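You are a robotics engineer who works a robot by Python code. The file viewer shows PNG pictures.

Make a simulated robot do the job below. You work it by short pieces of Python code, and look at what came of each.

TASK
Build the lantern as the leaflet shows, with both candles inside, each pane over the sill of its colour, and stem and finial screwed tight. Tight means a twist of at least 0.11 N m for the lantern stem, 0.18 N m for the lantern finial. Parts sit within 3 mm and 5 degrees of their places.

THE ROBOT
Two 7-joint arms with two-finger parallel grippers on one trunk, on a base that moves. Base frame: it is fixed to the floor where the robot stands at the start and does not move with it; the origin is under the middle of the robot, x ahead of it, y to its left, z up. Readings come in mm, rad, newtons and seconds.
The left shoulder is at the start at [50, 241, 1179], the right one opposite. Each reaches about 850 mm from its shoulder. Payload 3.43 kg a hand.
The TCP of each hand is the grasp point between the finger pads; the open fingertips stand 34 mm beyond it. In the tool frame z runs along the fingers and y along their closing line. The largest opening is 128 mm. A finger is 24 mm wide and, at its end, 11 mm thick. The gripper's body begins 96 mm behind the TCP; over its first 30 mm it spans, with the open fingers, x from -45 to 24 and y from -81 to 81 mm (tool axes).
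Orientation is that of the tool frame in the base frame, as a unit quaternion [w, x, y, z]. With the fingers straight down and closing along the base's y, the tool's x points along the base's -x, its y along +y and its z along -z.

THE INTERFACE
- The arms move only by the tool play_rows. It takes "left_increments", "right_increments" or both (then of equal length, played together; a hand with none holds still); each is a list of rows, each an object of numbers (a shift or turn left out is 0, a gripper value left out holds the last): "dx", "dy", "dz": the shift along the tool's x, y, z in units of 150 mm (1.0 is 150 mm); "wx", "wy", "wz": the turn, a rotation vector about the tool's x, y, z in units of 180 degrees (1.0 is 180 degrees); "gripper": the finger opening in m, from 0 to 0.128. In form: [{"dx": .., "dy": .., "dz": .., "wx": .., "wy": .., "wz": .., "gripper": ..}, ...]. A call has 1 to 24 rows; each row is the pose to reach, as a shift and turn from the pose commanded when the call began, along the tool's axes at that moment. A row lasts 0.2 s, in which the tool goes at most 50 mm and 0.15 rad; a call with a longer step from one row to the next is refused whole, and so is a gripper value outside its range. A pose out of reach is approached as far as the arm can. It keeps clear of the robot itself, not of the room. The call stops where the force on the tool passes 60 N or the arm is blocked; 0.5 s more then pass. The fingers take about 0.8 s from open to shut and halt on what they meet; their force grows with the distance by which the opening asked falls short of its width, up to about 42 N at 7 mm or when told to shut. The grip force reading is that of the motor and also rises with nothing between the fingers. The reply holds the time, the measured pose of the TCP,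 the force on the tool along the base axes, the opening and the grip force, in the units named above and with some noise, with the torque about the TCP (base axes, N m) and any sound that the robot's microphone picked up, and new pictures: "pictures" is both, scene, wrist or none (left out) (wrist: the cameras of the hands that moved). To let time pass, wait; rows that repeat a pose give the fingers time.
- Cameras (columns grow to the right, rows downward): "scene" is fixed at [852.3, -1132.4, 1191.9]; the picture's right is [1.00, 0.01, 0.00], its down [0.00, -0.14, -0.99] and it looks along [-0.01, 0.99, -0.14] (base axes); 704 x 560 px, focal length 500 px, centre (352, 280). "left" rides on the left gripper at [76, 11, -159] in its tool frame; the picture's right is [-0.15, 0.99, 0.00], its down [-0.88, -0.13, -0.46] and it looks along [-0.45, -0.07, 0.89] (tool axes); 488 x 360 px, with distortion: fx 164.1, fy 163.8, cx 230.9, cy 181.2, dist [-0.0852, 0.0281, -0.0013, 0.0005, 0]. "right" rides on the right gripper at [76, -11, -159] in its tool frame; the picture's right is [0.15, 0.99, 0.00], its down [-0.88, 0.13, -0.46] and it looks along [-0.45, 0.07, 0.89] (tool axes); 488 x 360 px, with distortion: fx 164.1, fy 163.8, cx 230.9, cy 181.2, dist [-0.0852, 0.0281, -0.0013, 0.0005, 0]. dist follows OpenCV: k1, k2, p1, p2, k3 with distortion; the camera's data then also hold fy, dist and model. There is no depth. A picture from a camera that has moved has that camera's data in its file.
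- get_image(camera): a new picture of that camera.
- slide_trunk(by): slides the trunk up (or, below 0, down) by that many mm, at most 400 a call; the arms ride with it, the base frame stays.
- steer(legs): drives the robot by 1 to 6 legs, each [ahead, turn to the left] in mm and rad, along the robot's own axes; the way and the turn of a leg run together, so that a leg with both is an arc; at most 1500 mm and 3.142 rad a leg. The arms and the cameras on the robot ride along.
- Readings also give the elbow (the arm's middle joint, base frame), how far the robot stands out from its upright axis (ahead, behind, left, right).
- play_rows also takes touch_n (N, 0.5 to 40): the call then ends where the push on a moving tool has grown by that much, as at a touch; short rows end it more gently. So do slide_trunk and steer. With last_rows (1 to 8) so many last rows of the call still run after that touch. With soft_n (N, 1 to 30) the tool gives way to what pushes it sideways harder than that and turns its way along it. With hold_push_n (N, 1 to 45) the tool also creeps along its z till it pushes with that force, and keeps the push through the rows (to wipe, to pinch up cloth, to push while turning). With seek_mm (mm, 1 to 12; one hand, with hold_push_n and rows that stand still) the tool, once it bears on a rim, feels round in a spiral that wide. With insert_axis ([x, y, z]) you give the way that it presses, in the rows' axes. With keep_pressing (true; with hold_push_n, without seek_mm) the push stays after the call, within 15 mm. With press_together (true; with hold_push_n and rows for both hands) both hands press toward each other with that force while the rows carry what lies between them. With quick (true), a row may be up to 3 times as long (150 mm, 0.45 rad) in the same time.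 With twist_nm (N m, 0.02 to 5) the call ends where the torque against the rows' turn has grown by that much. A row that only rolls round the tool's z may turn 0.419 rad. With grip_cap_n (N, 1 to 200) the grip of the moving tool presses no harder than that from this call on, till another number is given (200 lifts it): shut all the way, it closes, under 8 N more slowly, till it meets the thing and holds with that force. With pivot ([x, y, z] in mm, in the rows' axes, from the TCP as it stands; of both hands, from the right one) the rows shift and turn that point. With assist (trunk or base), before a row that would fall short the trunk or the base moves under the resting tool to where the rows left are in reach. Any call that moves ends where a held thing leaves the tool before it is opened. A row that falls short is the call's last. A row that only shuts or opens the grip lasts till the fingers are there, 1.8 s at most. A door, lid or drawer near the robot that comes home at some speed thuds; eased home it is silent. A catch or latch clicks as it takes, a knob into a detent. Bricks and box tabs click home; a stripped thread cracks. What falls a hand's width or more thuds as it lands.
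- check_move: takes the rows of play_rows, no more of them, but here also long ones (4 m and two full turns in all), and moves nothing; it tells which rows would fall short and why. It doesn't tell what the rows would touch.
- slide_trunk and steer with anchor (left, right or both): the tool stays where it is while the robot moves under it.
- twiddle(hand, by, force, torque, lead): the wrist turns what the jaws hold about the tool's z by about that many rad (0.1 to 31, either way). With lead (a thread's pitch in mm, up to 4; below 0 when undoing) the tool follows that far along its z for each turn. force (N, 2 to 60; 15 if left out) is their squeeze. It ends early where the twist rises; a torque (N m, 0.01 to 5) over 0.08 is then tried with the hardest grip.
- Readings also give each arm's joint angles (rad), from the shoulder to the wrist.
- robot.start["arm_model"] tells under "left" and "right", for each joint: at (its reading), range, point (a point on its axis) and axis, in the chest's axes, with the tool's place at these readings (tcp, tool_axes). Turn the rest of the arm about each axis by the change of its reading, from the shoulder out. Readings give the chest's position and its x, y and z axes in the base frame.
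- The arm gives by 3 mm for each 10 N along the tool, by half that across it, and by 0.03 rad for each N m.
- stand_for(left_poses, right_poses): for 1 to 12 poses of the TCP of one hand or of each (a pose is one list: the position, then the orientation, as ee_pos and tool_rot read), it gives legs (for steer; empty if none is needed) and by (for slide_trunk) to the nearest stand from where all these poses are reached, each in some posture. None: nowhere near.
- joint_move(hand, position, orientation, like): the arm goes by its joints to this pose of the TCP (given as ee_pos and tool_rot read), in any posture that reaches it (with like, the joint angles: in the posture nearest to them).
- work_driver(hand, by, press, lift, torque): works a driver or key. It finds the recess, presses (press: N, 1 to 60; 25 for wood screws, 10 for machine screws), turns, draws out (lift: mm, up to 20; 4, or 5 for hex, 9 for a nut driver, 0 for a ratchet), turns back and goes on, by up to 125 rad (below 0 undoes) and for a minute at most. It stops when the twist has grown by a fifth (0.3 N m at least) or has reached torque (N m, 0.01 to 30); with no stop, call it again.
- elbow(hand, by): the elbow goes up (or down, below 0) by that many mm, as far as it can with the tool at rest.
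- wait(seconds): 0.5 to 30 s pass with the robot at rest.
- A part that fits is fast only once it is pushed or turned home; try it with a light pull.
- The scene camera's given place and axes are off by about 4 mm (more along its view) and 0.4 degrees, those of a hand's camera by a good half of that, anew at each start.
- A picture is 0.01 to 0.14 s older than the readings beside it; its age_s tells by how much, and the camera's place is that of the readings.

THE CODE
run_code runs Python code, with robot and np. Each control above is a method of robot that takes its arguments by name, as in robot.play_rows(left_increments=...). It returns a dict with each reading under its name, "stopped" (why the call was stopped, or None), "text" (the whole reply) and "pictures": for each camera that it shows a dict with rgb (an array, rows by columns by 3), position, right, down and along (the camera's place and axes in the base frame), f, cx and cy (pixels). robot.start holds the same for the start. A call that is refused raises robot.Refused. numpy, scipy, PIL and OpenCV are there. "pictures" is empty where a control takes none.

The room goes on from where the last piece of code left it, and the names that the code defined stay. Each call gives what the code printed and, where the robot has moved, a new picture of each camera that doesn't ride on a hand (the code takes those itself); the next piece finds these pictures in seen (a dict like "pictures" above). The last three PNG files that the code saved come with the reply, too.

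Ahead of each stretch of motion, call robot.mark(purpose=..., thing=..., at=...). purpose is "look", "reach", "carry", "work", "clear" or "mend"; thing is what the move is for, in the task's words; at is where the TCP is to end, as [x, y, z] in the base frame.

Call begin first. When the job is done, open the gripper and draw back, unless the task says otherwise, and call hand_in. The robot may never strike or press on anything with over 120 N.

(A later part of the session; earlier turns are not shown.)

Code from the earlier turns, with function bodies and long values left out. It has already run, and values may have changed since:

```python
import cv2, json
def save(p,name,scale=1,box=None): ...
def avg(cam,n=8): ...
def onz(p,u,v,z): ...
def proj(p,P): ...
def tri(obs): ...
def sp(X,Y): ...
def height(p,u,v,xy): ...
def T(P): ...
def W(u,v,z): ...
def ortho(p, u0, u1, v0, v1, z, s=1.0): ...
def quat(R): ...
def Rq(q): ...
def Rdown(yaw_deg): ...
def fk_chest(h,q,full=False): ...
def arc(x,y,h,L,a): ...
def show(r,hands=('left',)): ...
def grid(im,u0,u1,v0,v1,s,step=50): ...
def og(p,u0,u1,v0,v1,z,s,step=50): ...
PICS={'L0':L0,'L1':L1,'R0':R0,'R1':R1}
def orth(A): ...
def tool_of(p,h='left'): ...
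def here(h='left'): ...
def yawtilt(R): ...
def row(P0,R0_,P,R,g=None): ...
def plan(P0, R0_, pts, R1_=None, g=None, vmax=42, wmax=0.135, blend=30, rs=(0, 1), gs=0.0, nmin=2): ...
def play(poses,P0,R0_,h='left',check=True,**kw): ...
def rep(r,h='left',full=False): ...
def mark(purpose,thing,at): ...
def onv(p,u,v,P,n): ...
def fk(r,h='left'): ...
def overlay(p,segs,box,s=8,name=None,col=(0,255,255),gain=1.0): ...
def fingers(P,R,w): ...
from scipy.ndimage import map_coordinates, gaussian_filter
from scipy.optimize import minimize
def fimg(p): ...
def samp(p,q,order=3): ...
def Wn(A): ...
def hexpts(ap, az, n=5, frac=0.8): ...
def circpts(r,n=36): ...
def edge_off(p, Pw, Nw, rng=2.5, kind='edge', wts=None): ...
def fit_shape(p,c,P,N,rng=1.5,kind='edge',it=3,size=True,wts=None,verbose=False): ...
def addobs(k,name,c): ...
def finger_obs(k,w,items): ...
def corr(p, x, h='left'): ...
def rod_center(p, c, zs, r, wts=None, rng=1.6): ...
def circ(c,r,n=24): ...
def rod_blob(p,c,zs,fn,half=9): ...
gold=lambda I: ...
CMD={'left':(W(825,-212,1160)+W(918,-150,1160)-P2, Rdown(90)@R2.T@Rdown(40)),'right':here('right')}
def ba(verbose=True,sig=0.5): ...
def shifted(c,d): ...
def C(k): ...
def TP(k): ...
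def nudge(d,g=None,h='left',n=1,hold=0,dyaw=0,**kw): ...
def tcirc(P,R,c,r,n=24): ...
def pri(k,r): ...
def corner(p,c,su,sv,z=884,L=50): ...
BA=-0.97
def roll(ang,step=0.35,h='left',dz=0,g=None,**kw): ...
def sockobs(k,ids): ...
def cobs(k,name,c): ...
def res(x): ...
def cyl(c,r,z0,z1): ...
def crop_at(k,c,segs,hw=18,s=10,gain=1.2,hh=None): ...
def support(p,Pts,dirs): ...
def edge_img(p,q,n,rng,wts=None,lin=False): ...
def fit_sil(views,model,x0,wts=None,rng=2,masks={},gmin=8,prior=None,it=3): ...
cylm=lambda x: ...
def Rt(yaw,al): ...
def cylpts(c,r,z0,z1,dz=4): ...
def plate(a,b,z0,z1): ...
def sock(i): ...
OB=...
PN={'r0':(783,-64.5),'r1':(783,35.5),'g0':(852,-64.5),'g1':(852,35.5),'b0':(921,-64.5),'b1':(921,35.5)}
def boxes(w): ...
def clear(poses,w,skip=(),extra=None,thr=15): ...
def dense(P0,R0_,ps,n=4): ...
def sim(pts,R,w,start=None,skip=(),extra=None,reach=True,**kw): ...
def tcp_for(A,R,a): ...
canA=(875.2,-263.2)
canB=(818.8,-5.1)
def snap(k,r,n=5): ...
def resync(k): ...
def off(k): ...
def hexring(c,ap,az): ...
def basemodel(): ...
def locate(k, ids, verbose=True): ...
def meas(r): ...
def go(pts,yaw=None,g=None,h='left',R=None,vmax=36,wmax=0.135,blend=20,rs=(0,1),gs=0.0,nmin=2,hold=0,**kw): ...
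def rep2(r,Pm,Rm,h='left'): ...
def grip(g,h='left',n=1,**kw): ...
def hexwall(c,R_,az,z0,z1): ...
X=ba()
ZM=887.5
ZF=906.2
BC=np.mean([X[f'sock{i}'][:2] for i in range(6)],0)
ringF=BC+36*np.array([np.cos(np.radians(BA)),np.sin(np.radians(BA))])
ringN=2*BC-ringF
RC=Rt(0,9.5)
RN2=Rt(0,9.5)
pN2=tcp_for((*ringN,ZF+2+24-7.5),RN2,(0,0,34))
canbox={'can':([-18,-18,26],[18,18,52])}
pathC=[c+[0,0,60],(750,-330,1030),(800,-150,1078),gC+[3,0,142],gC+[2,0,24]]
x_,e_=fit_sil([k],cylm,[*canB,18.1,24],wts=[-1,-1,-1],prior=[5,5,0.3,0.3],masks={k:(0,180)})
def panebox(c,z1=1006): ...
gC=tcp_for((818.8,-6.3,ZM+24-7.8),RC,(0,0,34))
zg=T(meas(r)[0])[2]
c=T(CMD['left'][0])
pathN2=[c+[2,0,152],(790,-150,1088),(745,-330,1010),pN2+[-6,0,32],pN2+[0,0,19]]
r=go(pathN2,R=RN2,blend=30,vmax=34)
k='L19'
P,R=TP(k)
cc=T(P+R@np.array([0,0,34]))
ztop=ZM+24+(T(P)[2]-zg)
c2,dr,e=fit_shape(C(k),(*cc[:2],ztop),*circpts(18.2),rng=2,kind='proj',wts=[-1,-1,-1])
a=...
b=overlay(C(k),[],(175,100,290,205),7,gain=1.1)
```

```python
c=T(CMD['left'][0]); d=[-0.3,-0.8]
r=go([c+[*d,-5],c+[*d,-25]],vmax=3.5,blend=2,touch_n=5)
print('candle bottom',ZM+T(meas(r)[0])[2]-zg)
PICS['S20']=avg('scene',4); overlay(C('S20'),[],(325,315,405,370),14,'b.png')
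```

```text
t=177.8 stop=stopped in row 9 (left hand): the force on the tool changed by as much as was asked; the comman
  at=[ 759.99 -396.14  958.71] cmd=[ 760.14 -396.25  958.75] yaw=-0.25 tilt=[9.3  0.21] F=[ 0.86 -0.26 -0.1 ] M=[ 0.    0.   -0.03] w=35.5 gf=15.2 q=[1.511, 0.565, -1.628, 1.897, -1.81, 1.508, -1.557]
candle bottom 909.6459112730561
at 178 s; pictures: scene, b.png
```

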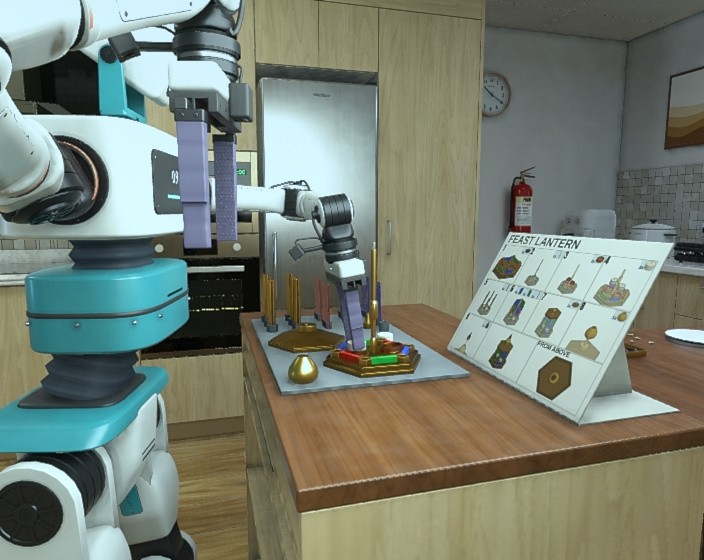

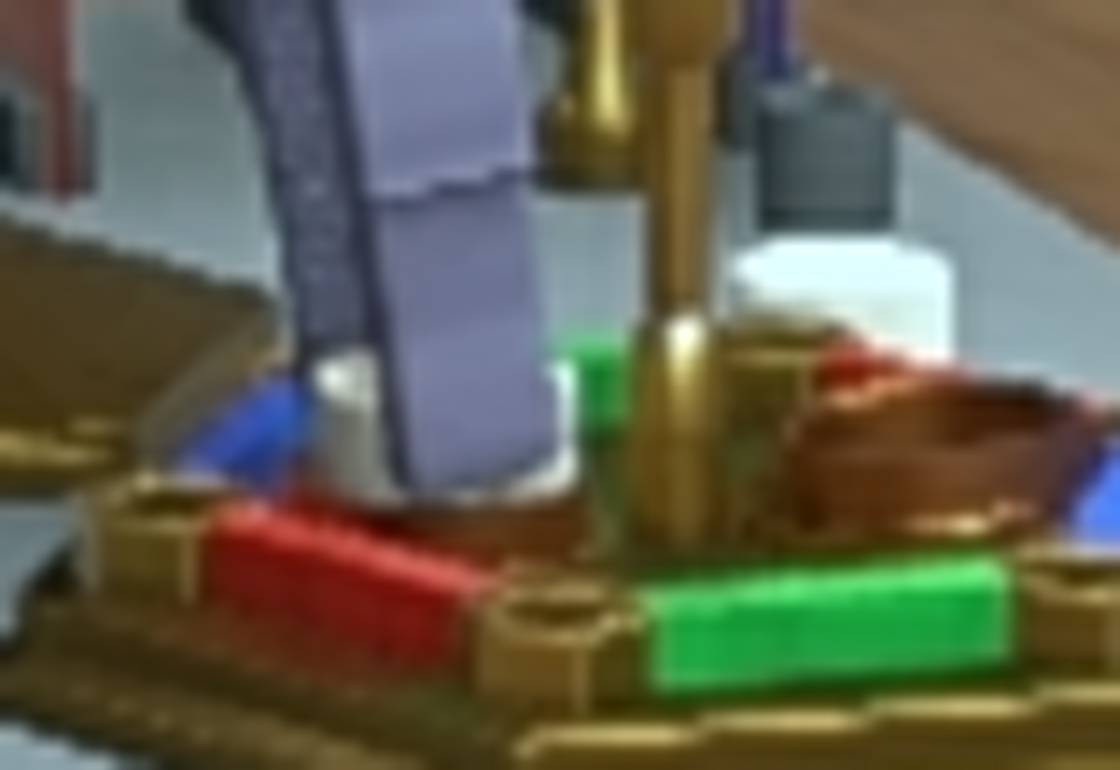

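```python
OB['canB']=cylpts(ringN,18,ZF,ZF+28)
RD=Rt(140,12); gD=tcp_for((*canA,ZM+24-8),RD,(0,0,34)); print(gD)
c=T(CMD['left'][0])
pathD=[c+[0,0,55],(765,-300,1025),(850,-235,1030),gD+[0,0,70],gD+[0,0,20]]
e=sim(pathD,RD,44,rs=(0.15,0.9),blend=28,vmax=36); e=sim([gD],RD,46,start=e)
RF2=Rt(179,12); pF2=tcp_for((*ringF,ZF+3+24-8),RF2,(0,0,34))
pathF2=[gD+[0,0,55],pF2+[16,45,36],pF2+[0,0,30],pF2+[0,0,19]]
e=sim(pathF2,RF2,36,start=e,blend=15,rs=(0.1,0.6),extra=canbox,skip=['canA']); sim([pF2],RF2,36,start=e)
```

```text
[ 880.62 -267.74  936.76]
27 rows every row is in reach {'stem': (-10.3, 'body', 37), 'canB': (3.2, 'tip1', 0), 'sills': (8.2, 'tip-1', 0), 'cupB': (4.0, 'tip1', 0), 'canA': (12.7, 'tip-1', 107)}
2 rows every row is in reach {'canA': (5.2, 'tip-1', 5), 'base': (12.1, 'tip1', 6)}
13 rows every row is in reach {'stem': (8.8, 'can', 51), 'cupA': (3.0, 'can', 51), 'sills': (10.6, 'can', 51)}
2 rows every row is in reach {'cupA': (2.3, 'tip1', 7), 'sills': (8.0, 'tip-1', 7)}
at 178 s; pictures: scene
```

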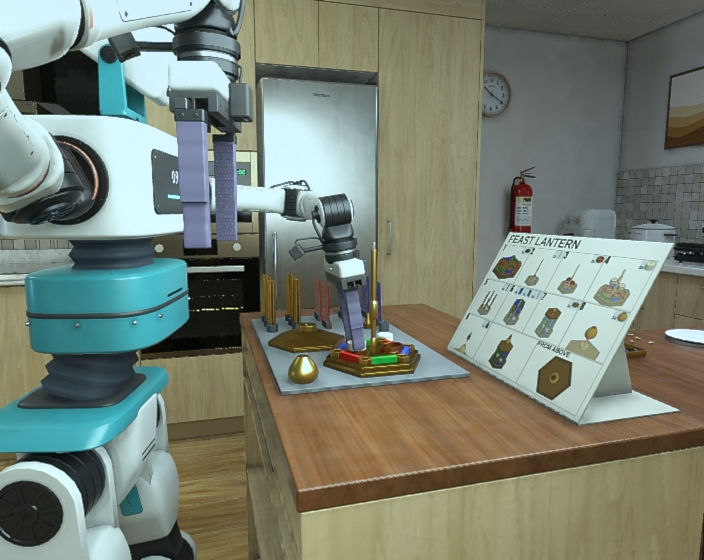

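```python
pathD=[c+[-2,0,100],(790,-300,1068),(868,-255,1055),gD+[0,0,20]]
e=sim(pathD,RD,44,rs=(0.18,0.9),blend=35,vmax=36,wmax=0.145)
```

```text
26 rows every row is in reach {'stem': (0.8, 'fing-1', 35), 'canB': (3.2, 'tip1', 1), 'sills': (8.3, 'tip-1', 0), 'cupB': (4.1, 'tip1', 0), 'canA': (12.7, 'tip-1', 103)}
at 178 s; pictures: scene
```

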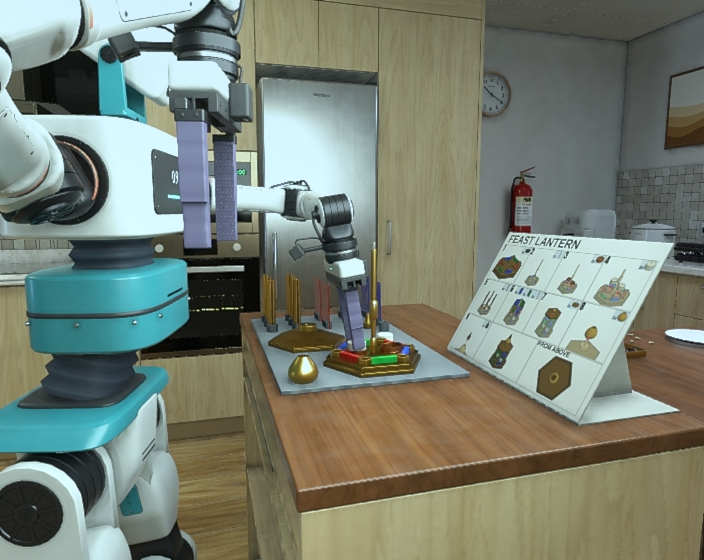

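```python
pathD=[c+[-10,0,90],(760,-300,1066),(866,-248,1055),gD+[0,0,20]]
e=sim(pathD,RD,44,rs=(0.22,0.92),blend=35,vmax=36,wmax=0.145)
ps=plan(*CMD['left'],pathD,RD,rs=(0.22,0.92),blend=35,vmax=36,wmax=0.145)
print([clear([q],44,thr=99).get('stem') for q in ps])
```

```text
27 rows every row is in reach {'stem': (9.4, 'conn', 0), 'canB': (3.2, 'tip1', 1), 'sills': (8.3, 'tip-1', 0), 'cupB': (4.1, 'tip1', 0), 'canA': (12.7, 'tip-1', 107)}
[(9.8, 'conn', 0), (10.7, 'conn', 0), (12.4, 'conn', 0), (14.0, 'conn', 0), (15.7, 'conn', 0), (17.5, 'conn', 0), (23.6, 'conn', 0), (18.8, 'tip-1', 0), (18.8, 'tip-1', 0), (25.4, 'fing-1', 0), (25.8, 'body', 0), (23.5, 'body', 0), (26.3, 'body', 0), (44.5, 'body', 0), (62.8, 'body', 0), (59.2, 'cam', 0), (57.0, 'cam', 0), (56.4, 'cam', 0), (66.3, 'cam', 0), (71.7, 'body', 0), (62.9, 'body', 0), (58.5, 'body', 0), (62.1, 'body', 0), (65.4, 'body', 0), (64.6, 'body', 0), (64.1, 'body', 0), (63.9, 'body', 0)]
at 178 s; pictures: scene
```

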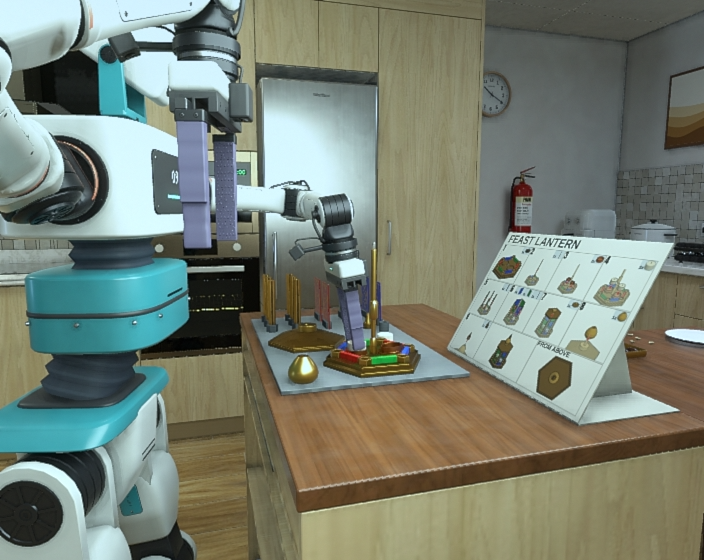

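```python
RD=Rt(120,12); gD=tcp_for((*canA,ZM+24-8),RD,(0,0,34))
mark('work','candle',c+[0,0,-2])
r=nudge((0,0,-2.2),vmax=1.5,hold=1)
mark('clear','candle',c+[0,0,50])
r=nudge((0,0,2.2),g=44,hold=2)
c=T(CMD['left'][0])
pathD=[c+[-10,0,90],(760,-300,1066),(866,-248,1055),gD+[0,0,20]]
e=sim(pathD,RD,44,rs=(0.22,0.95),blend=35,vmax=36,wmax=0.145)
mark('reach','second candle',gD)
r=go(pathD,R=RD,rs=(0.22,0.95),blend=35,vmax=36,wmax=0.145,g=48,gs=0.4)
k='L21'; print(snap(k,r)); P,R=TP(k)
x_,e_=fit_sil([k],cylm,[*canA,18.1,24],wts=[-1,-1,-1],prior=[5,5,0.3,0.3]); print(x_,e_)
overlay(C(k),fingers(P,R,48)+cyl(x_[:2],18.1,ZM,ZM+24)+basemodel(),(150,0,420,220),5,'a.png',gain=1.1)
PICS['S21']=avg('scene',4); overlay(C('S21'),[],(325,315,425,370),12,'b.png')
```

```text
t=179.0 stop=None
  at=[ 758.59 -396.48  957.8 ] cmd=[ 760.14 -396.25  956.55] yaw=-0.18 tilt=[9.5  0.11] F=[-0.77  0.55  3.5 ] M=[ 0.04 -0.03  0.02] w=35.5 gf=15.5 q=[1.51, 0.565, -1.63, 1.902, -1.815, 1.506, -1.552]
t=179.9 stop=None
  at=[ 758.72 -396.56  957.74] cmd=[ 760.14 -396.25  958.75] yaw=-0.19 tilt=[9.54 0.13] F=[-0.34 -0.42  0.5 ] M=[0.   0.   0.01] w=44.6 gf=0.0 q=[1.51, 0.565, -1.63, 1.902, -1.817, 1.506, -1.55]
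23 rows every row is in reach {'stem': (9.4, 'conn', 0), 'canB': (3.2, 'tip1', 1), 'sills': (8.4, 'tip-1', 0), 'cupB': (4.2, 'tip1', 0), 'canA': (12.8, 'tip1', 91)}
t=185.0 stop=None
  at=[ 878.35 -268.14  956.22] cmd=[ 878.73 -269.32  956.76] yaw=119.86 tilt=[-5.82 10.5 ] F=[-0.35  0.21 -0.3 ] M=[ 0.01  0.01 -0.02] w=48.8 gf=0.1 q=[1.513, 0.592, -1.611, 1.25, -1.627, 1.696, -0.148]
[ 878.44 -268.1   956.22]
[ 874.9  -262.26   17.96   23.12] 0.2
at 185 s; pictures: scene, a.png, b.png
```

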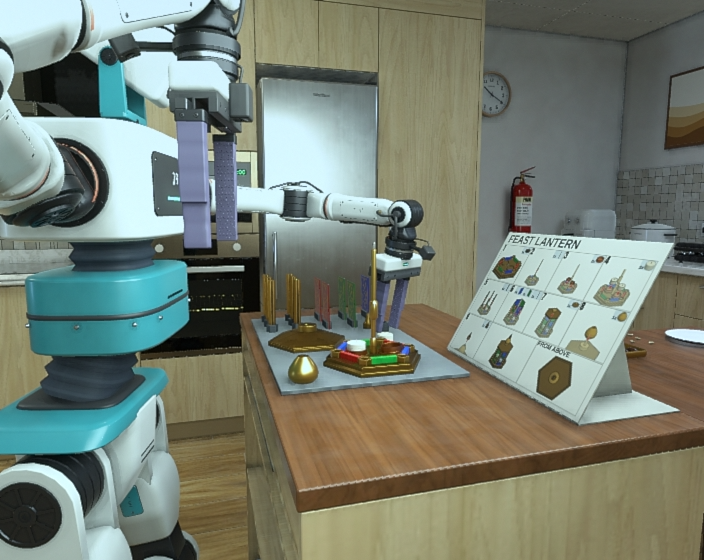

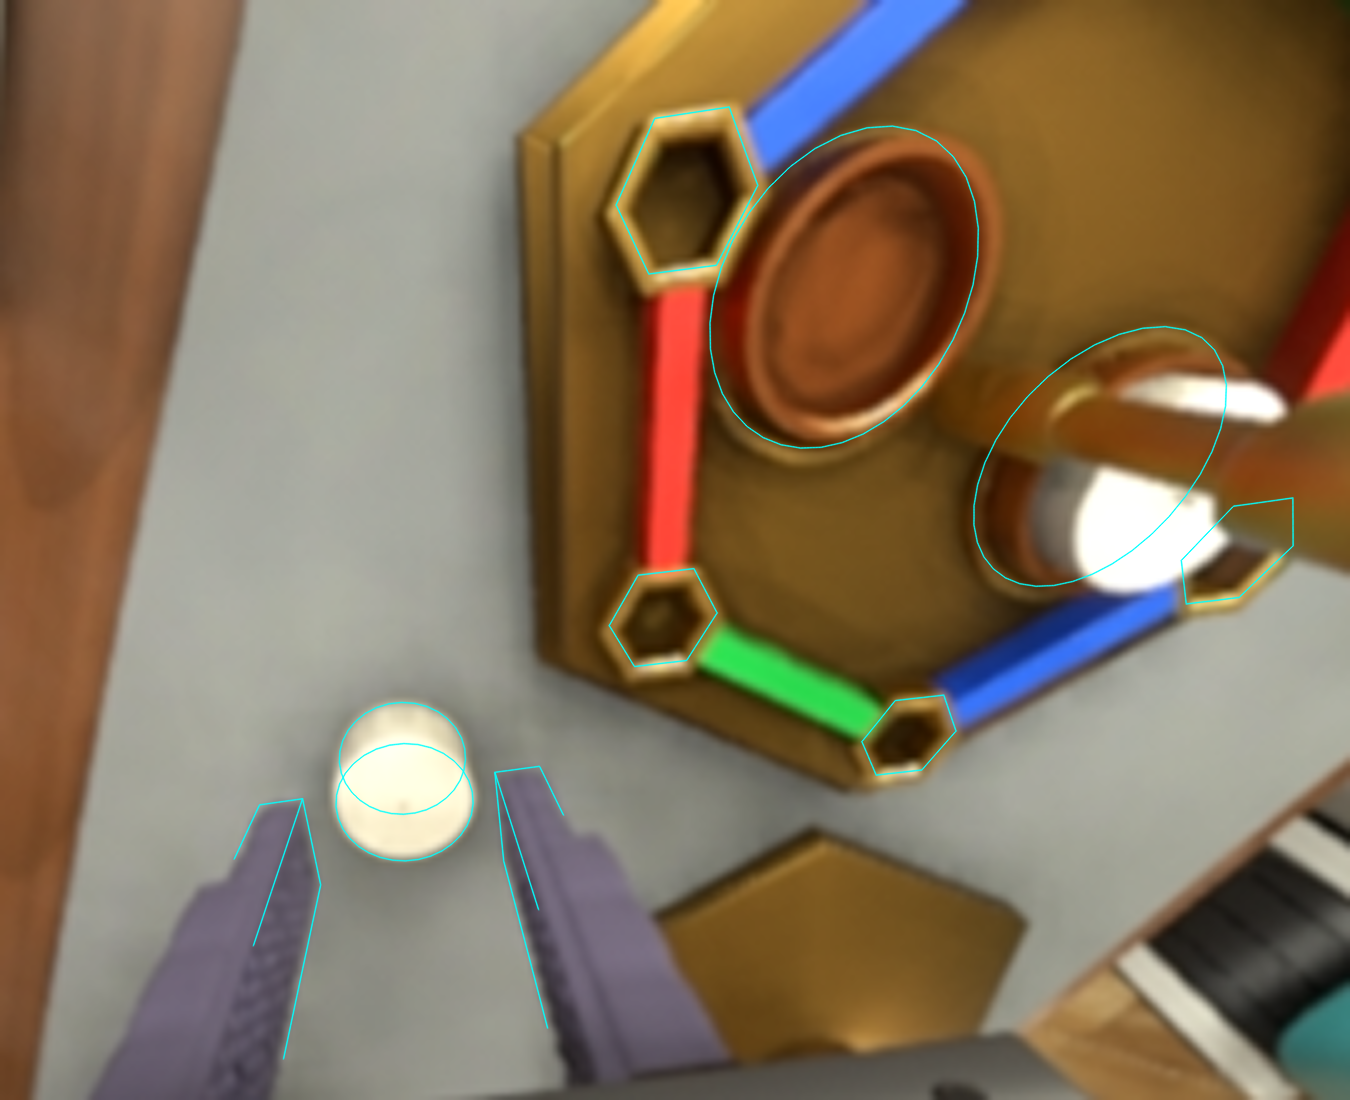

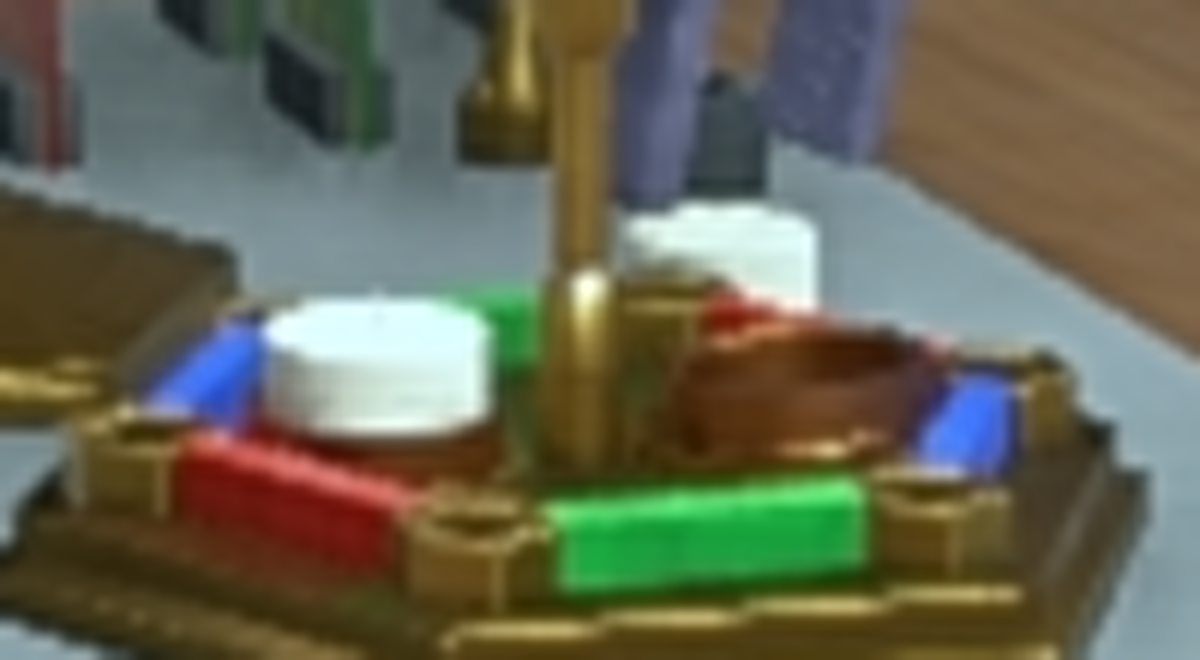

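```python
gD=tcp_for((874.9,-262.3,ZM+24-8),RD,(0,0,34)); tgt=gD+off('L21')*0.8
print(locate('L21',[0,1,2]))
for z in (919.5,920.5,921.5):
    c2,dr,e=fit_shape(C('L21'),(*ringF,z),*circpts(20.5),rng=2.5,kind='ridge'); print('cup rim',c2,c2[:2]-ringF,dr,e)
r=go([tgt],vmax=8,nmin=4)
r=grip(0,grip_cap_n=16); zg=T(meas(r)[0])[2]
c=T(CMD['left'][0])
pathF2=[c+[0,0,55],pF2+[16,45,36],pF2+[0,0,30],pF2+[0,0,19]]
sim(pathF2,RF2,36,blend=15,rs=(0.1,0.75),extra=canbox,skip=['canA'])
mark('carry','second candle',pF2)
r=go(pathF2,R=RF2,blend=15,rs=(0.1,0.75),vmax=30)
k='L22'; print(snap(k,r)); print(locate(k,[0,1,5]))
P,R=TP(k); cc=T(P+R@np.array([0,0,34])); print('candle axis point',cc,ringF)
ztop=ZM+23.5+(T(P)[2]-zg)
c2,dr,e=fit_shape(C(k),(*cc[:2],ztop),*circpts(18.2),rng=2,kind='proj',wts=[-1,-1,-1]); print('candle top',c2,dr,e)
a=overlay(C(k),basemodel()+cyl(c2[:2],18.2,ztop-23.5,ztop)+[circ((*ringF,ZF+14),22,36),circ((*ringF,ZF+14),19,36)],(175,100,290,205),7,gain=1.1)
b=overlay(C(k),[],(175,100,290,205),7,gain=1.1); save(np.hstack([a,b]),'a.png')
PICS['S22']=avg('scene',4); overlay(C('S22'),[],(345,315,425,370),14,'b.png')
```

```text
sock 0 [-0.3  -0.05] 0.1 0.24
  sock 1 [0.16 0.69] -0.25 0.51
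  sock 2 [0.01 0.73] -0.23 0.7
[ 878.48 -268.56  956.22]
cup rim [ 838.8  -397.85  919.5 ] [ 0.76 -1.19] -0.1575585158000507 0.7349308662905911
cup rim [ 839.03 -397.95  920.5 ] [ 0.99 -1.28] -0.22144604635423465 0.6100610422704539
cup rim [ 839.59 -397.65  921.5 ] [ 1.55 -0.98] -0.2959645626449662 0.7623179371608878
t=186.1 stop=None
  at=[ 877.69 -269.85  936.05] cmd=[ 878.67 -269.4   937.19] yaw=119.97 tilt=[-6.01 10.45] F=[ 0.44  0.08 -0.7 ] M=[-0.01 -0.01 -0.02] w=48.8 gf=0.0 q=[1.48, 0.583, -1.621, 1.237, -1.642, 1.662, -0.148]
t=187.5 stop=None
  at=[ 877.81 -269.94  936.05] cmd=[ 878.67 -269.4   937.19] yaw=119.98 tilt=[-5.98 10.46] F=[ 0.32  0.01 -0.2 ] M=[ 0.02  0.02 -0.01] w=35.6 gf=12.8 q=[1.48, 0.583, -1.62, 1.237, -1.642, 1.662, -0.148]
15 rows every row is in reach {'stem': (8.8, 'can', 59), 'cupA': (3.0, 'can', 59), 'sills': (10.6, 'can', 59)}
t=190.8 stop=None
  at=[ 844.45 -397.77  976.34] cmd=[ 845.1  -396.79  977.46] yaw=178.83 tilt=[-11.97   0.47] F=[ 0.25  0.13 -0.1 ] M=[0.02 0.02 0.02] w=35.6 gf=12.7 q=[1.499, 0.365, -1.513, 1.122, -1.471, 1.691, 0.986]
[ 844.54 -397.72  976.34]
  sock 0 [-0.17 -0.85] -0.1 0.3
  sock 1 [-0.78 -0.21] -0.1 0.44
  sock 5 [-0.33 -0.55] -0.27 0.26
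[ 844.96 -397.19  976.34]
candle axis point [ 837.86 -396.9   943.09] [ 838.04 -396.67]
candle top [ 838.65 -397.22  951.29] 0.21882253552176212 0.3913443216944798
at 191 s; pictures: scene, a.png, b.png
```

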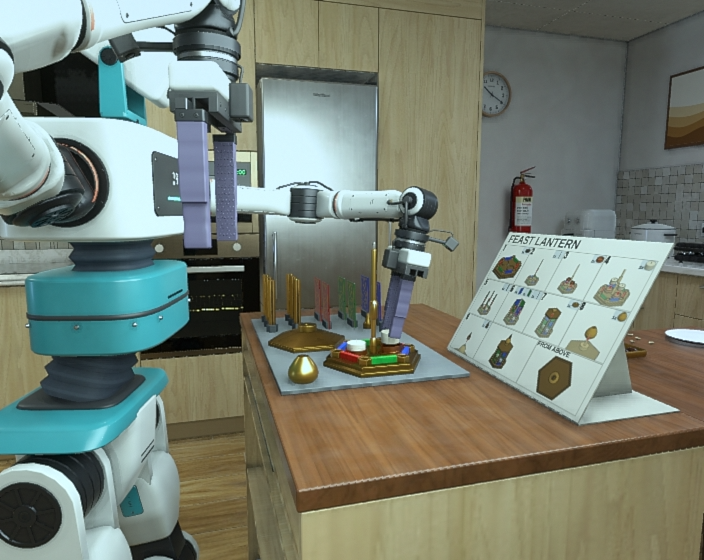

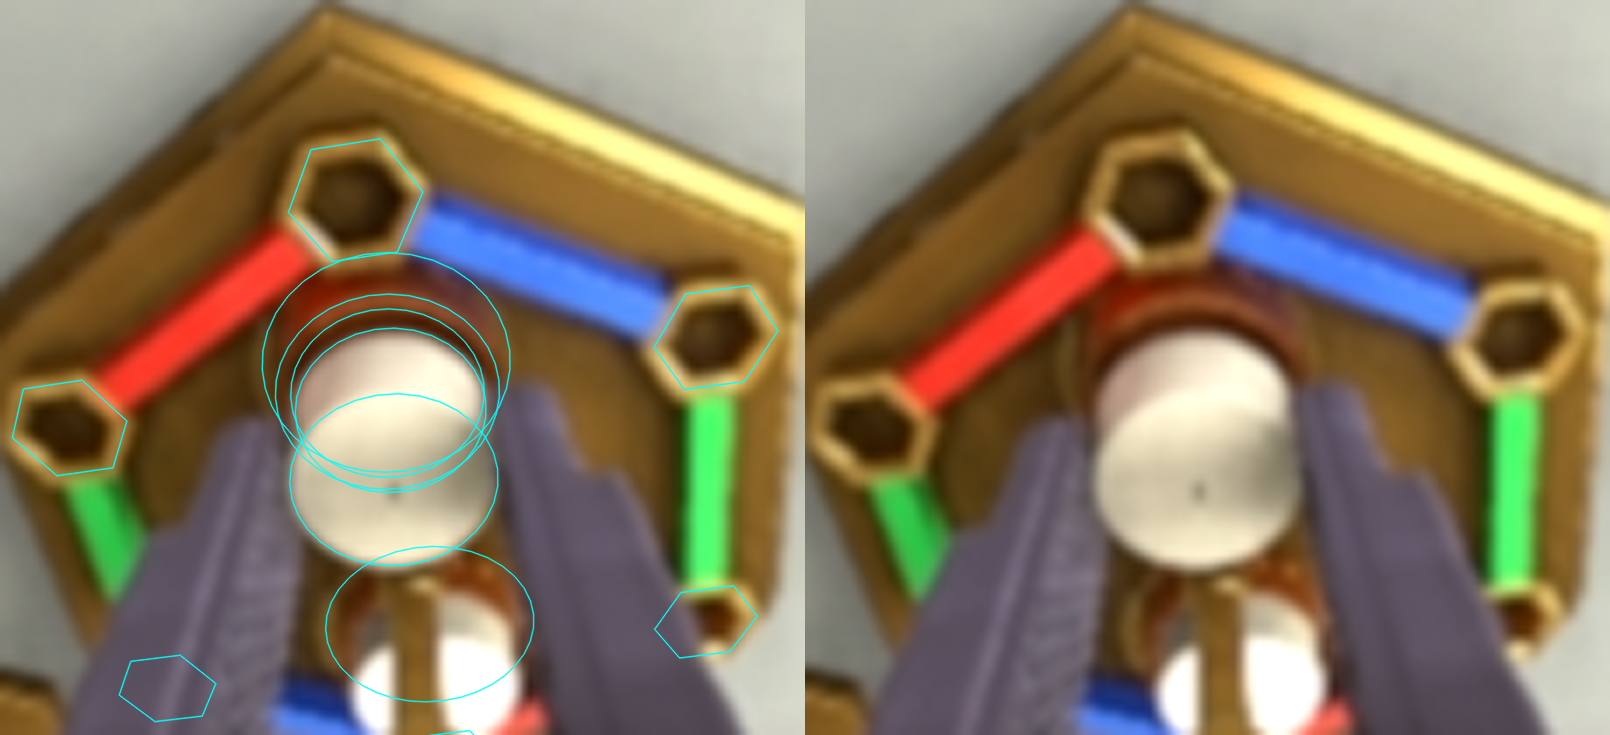

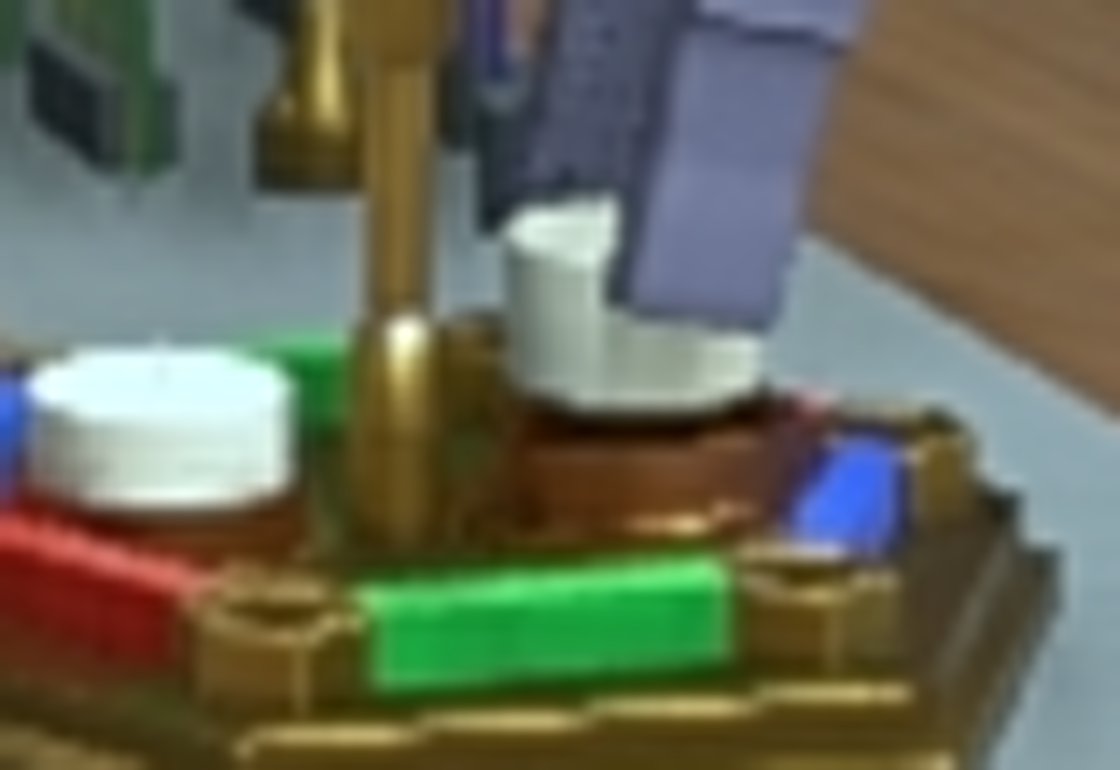

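```python
c=T(CMD['left'][0]); d=[0.4,-0.4]
r=go([c+[*d,-5],c+[*d,-24]],vmax=3.5,blend=2,touch_n=6)
print('candle bottom',ZM+T(meas(r)[0])[2]-zg)
PICS['S23']=avg('scene',4); overlay(C('S23'),[],(345,315,425,370),14,'b.png')
save(PICS['L18'],'a.png',3)
```

```text
t=193.3 stop=stopped in row 10 (left hand): the force on the tool changed by as much as was asked; the comma
  at=[ 845.63 -397.2   958.03] cmd=[ 845.5  -397.19  958.  ] yaw=178.94 tilt=[-12.13   0.3 ] F=[ 0.05 -0.54  1.  ] M=[ 0.04  0.01 -0.01] w=35.6 gf=12.9 q=[1.471, 0.361, -1.522, 1.107, -1.485, 1.663, 0.97]
candle bottom 909.4828142023196
at 193 s; pictures: scene, b.png, a.png
```

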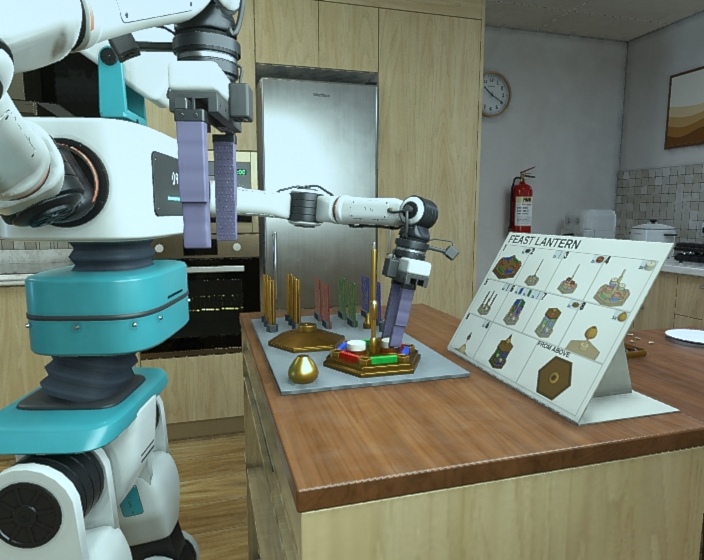

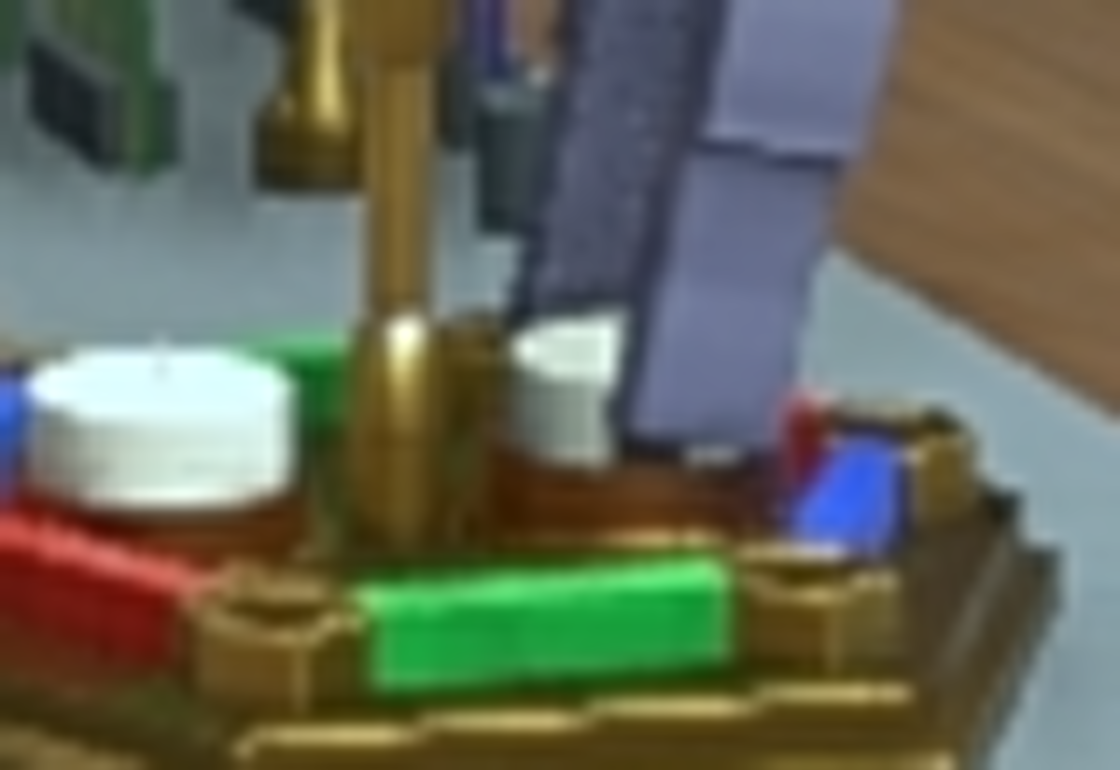

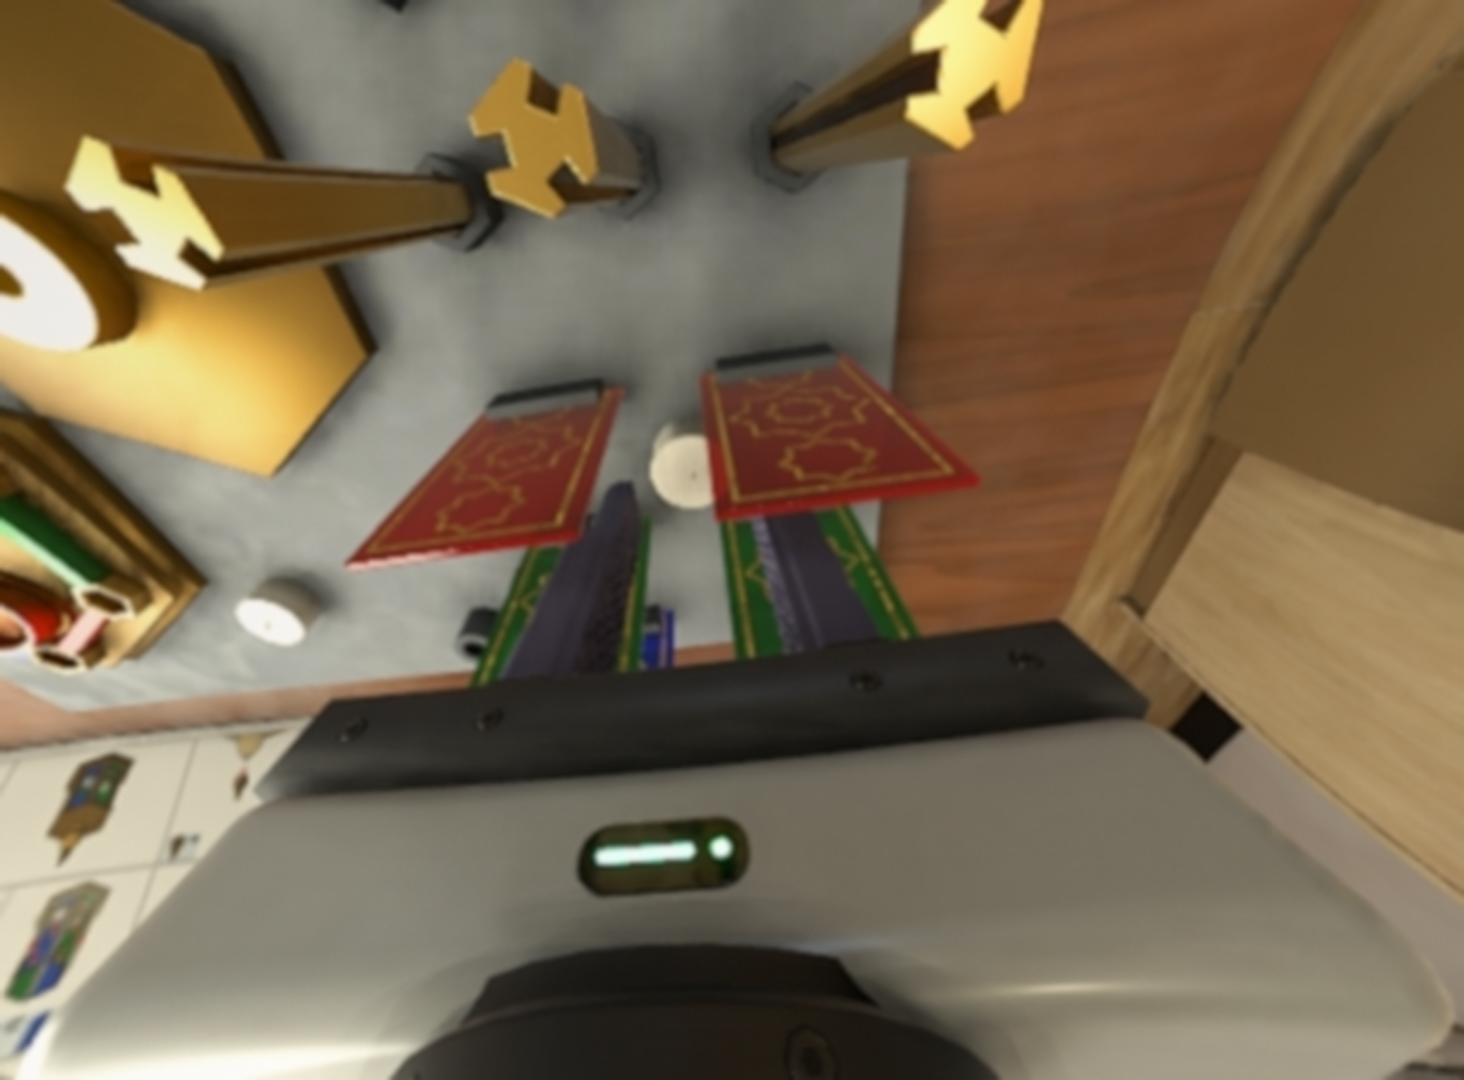

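```python
def postpoly(c,az,ap=8.0,gw=4.4,gd=4.0):
    # grooves at az, az+120, az+240
    P=[]
    for k in range(6):
        a=np.radians(az+60*k); n=np.array([np.cos(a),np.sin(a)]); t=np.array([-np.sin(a),np.cos(a)]); h=ap*np.tan(np.pi/6)
        P.append(ap*n-h*t)
        if k%2==0: P+=[ap*n-gw/2*t,(ap-gd)*n-gw/2*t,(ap-gd)*n+gw/2*t,ap*n+gw/2*t]
    P.append(P[0]); P=np.array(P); return np.c_[P+np.array(c[:2]),np.full(len(P),c[2])]
p=C('L18'); print(T(p['position']))
ims=[]
for z in (1018,):
    ims.append(og(p,688,718,-30,2,z,24,5))
    ims.append(og(p,688,718,30,62,z,24,5))
save(np.hstack(ims),'a.png')
save(og(p,685,720,-90,62,1018,10,10),'b.png')
# red pane top corners in L18
save(og(p,770,800,-110,80,1008,8,10),'c.png')
```

```text
[ 713.99    3.7  1108.1 ]
at 193 s; pictures: a.png, b.png, c.png
```

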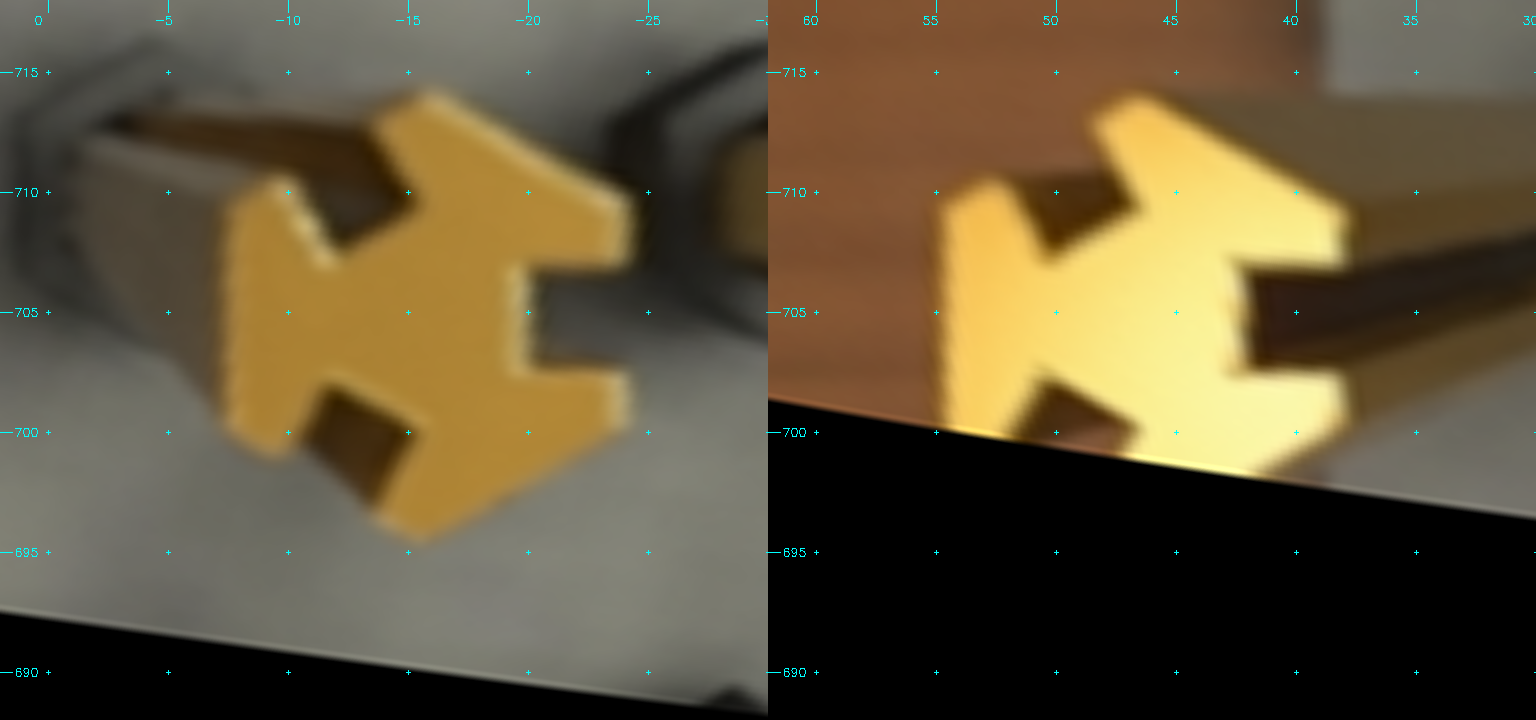

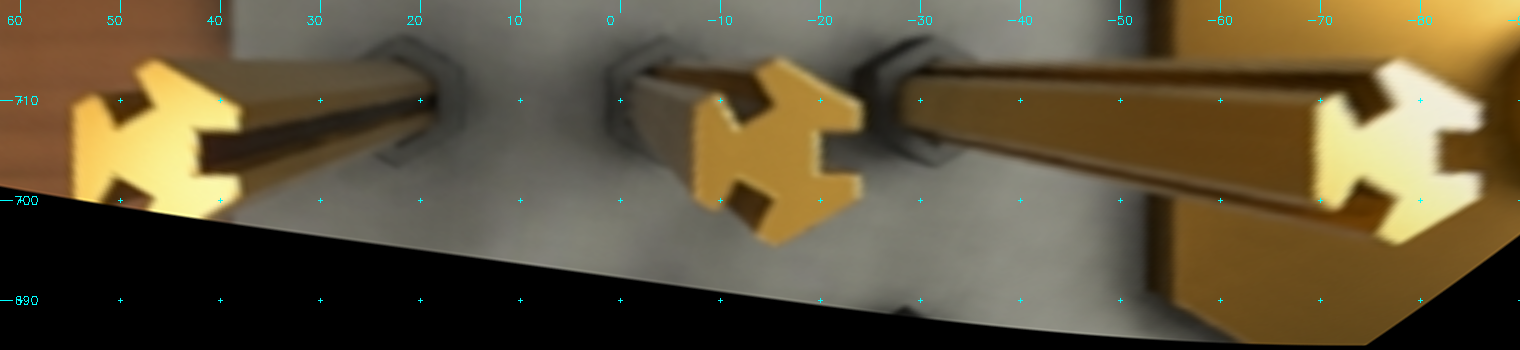

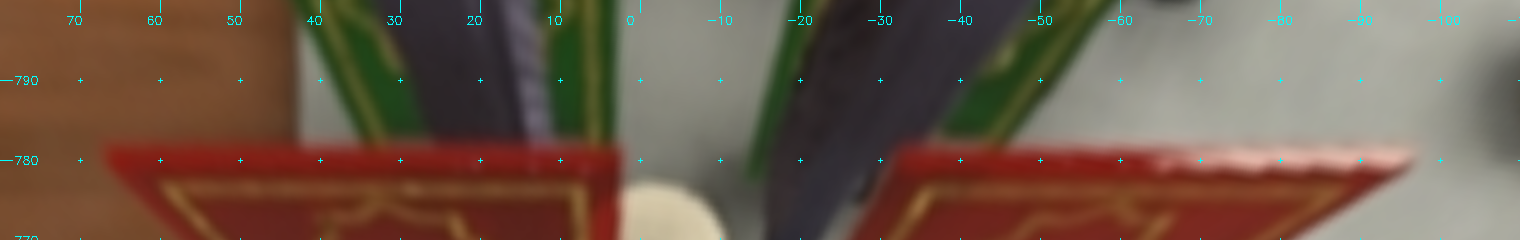

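```python
ZP=1021.0; PH={0:(640,-75),1:(640,-15),2:(640,45),3:(705,-75),4:(705,-15),5:(705,45)}
for i,c_ in PH.items(): OB[f'post{i}']=cylpts(c_,9,ZM,ZP)
OB['canA']=cylpts(ringF,18,ZF,ZF+28)
c=T(CMD['left'][0])
mark('work','second candle',c+[0,0,-2])
r=nudge((0,0,-2.2),vmax=1.5,hold=1)
mark('clear','second candle',c+[0,0,50])
r=nudge((0,0,2.2),g=44,hold=2)
c=T(CMD['left'][0])
path=[c+[6,0,75],(855,-300,1075),(730,-110,1085),(*PH[3],1066)]
sim(path,Rdown(120),44,rs=(0.3,0.9),blend=35)
mark('reach','post',(*PH[3],ZP-6))
r=go(path,yaw=120,rs=(0.3,0.9),blend=35,g=30,gs=0.3)
def poly_pts(V,step=1.5,margin=0.8):
    P=[];N=[]
    for a,b in zip(V[:-1],V[1:]):
        L=np.linalg.norm(b-a)
        if L<2*margin+0.1: continue
        t=(b-a)/L; n=np.array([t[1],-t[0],0])
        for s_ in np.linspace(margin,L-margin,max(1,int(L/step))): P.append(a+t*s_); N.append(n)
    return np.array(P),np.array(N)
def fit_top(k,c,az,rng=1.5):
    # match the grooved outline as a blurred template
    p=C(k); s=4; best=None; hw=14
    g=(np.arange(-hw*s,hw*s)+0.5)/s; U,V=np.meshgrid(g,g,indexing='ij')
    def tmpl(a):
        m=np.zeros((len(g)*4,len(g)*4),np.uint8); q=(postpoly((0,0,0),a)[:,:2]+hw)*s*4-0.5
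        cv2.fillPoly(m,[np.round(q[:,::-1]*16).astype(np.int32)],255,cv2.LINE_8,4); return cv2.resize(m,None,fx=.25,fy=.25,interpolation=cv2.INTER_AREA)/255.
    mmpx=np.linalg.norm(W(*c)-p['position'])/164
    def hp(I): return gaussian_filter(I,0.1)-gaussian_filter(I,2.5*s)
    def score(x):
        I=samp(p,proj(p,Wn(np.c_[U.ravel()+x[0],V.ravel()+x[1],np.full(U.size,c[2])]))).reshape(*U.shape,3); I=I[...,0]+I[...,1]*0.7-I[...,2]*0.9
        t=hp(gaussian_filter(tmpl(x[2]),0.8*mmpx*s)); I=hp(I); w=np.hypot(U,V)<11.5
        return -np.corrcoef(t[w],I[w])[0,1]
    x0=np.array([c[0],c[1],az],float); cand=[x0+[a,b,0] for a in (-2,0,2) for b in (-2,0,2)]; x0=min(cand,key=score)
    s_=minimize(score,x0,method='Nelder-Mead',options=dict(initial_simplex=np.vstack([x0,x0+np.diag([0.7,0.7,3])]),xatol=0.03,fatol=1e-4))
    return s_.x,round(-s_.fun,2)
k='L24'; print(snap(k,r)); P,R=TP(k)
x_,sc=fit_top(k,(*PH[3],ZP),30); print(x_,sc)
overlay(C(k),fingers(P,R,30)+[Wn(postpoly((*x_[:2],ZP),x_[2]))],(170,110,300,220),9,'a.png',gain=1.2)
PICS['S24']=avg('scene',4); overlay(C('S24'),[],(320,315,430,380),12,'b.png')
save(PICS[k],'c.png',3)
```

```text
t=194.0 stop=None
  at=[ 845.95 -396.94  957.92] cmd=[ 845.5  -397.19  955.8 ] yaw=178.92 tilt=[-12.13   0.23] F=[-0.04  0.22  5.7 ] M=[ 0.06  0.05 -0.02] w=35.6 gf=13.0 q=[1.47, 0.361, -1.522, 1.105, -1.487, 1.662, 0.967]
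t=195.4 stop=None
  at=[ 844.74 -396.81  959.41] cmd=[ 845.5  -397.19  958.  ] yaw=178.85 tilt=[-12.17   0.23] F=[-0.85 -0.06 -0.7 ] M=[-0.03 -0.    0.01] w=43.7 gf=0.2 q=[1.473, 0.363, -1.522, 1.11, -1.485, 1.665, 0.97]
16 rows every row is in reach {'canA': (3.6, 'tip-1', 0), 'sills': (8.3, 'tip1', 0), 'cupA': (4.4, 'tip-1', 0)}
t=198.9 stop=None
  at=[ 704.84  -74.83 1069.65] cmd=[ 705.  -75. 1066.] yaw=119.92 tilt=[-0.05  0.3 ] F=[-0.09 -0.29  0.2 ] M=[-0.01  0.    0.  ] w=30.8 gf=0.0 q=[1.67, 1.593, -1.391, 2.143, -1.421, 1.81, -0.241]
[ 704.93  -74.78 1069.65]
[703.48 -74.3   29.13] 0.96
at 199 s; pictures: scene, a.png, b.png, c.png
```

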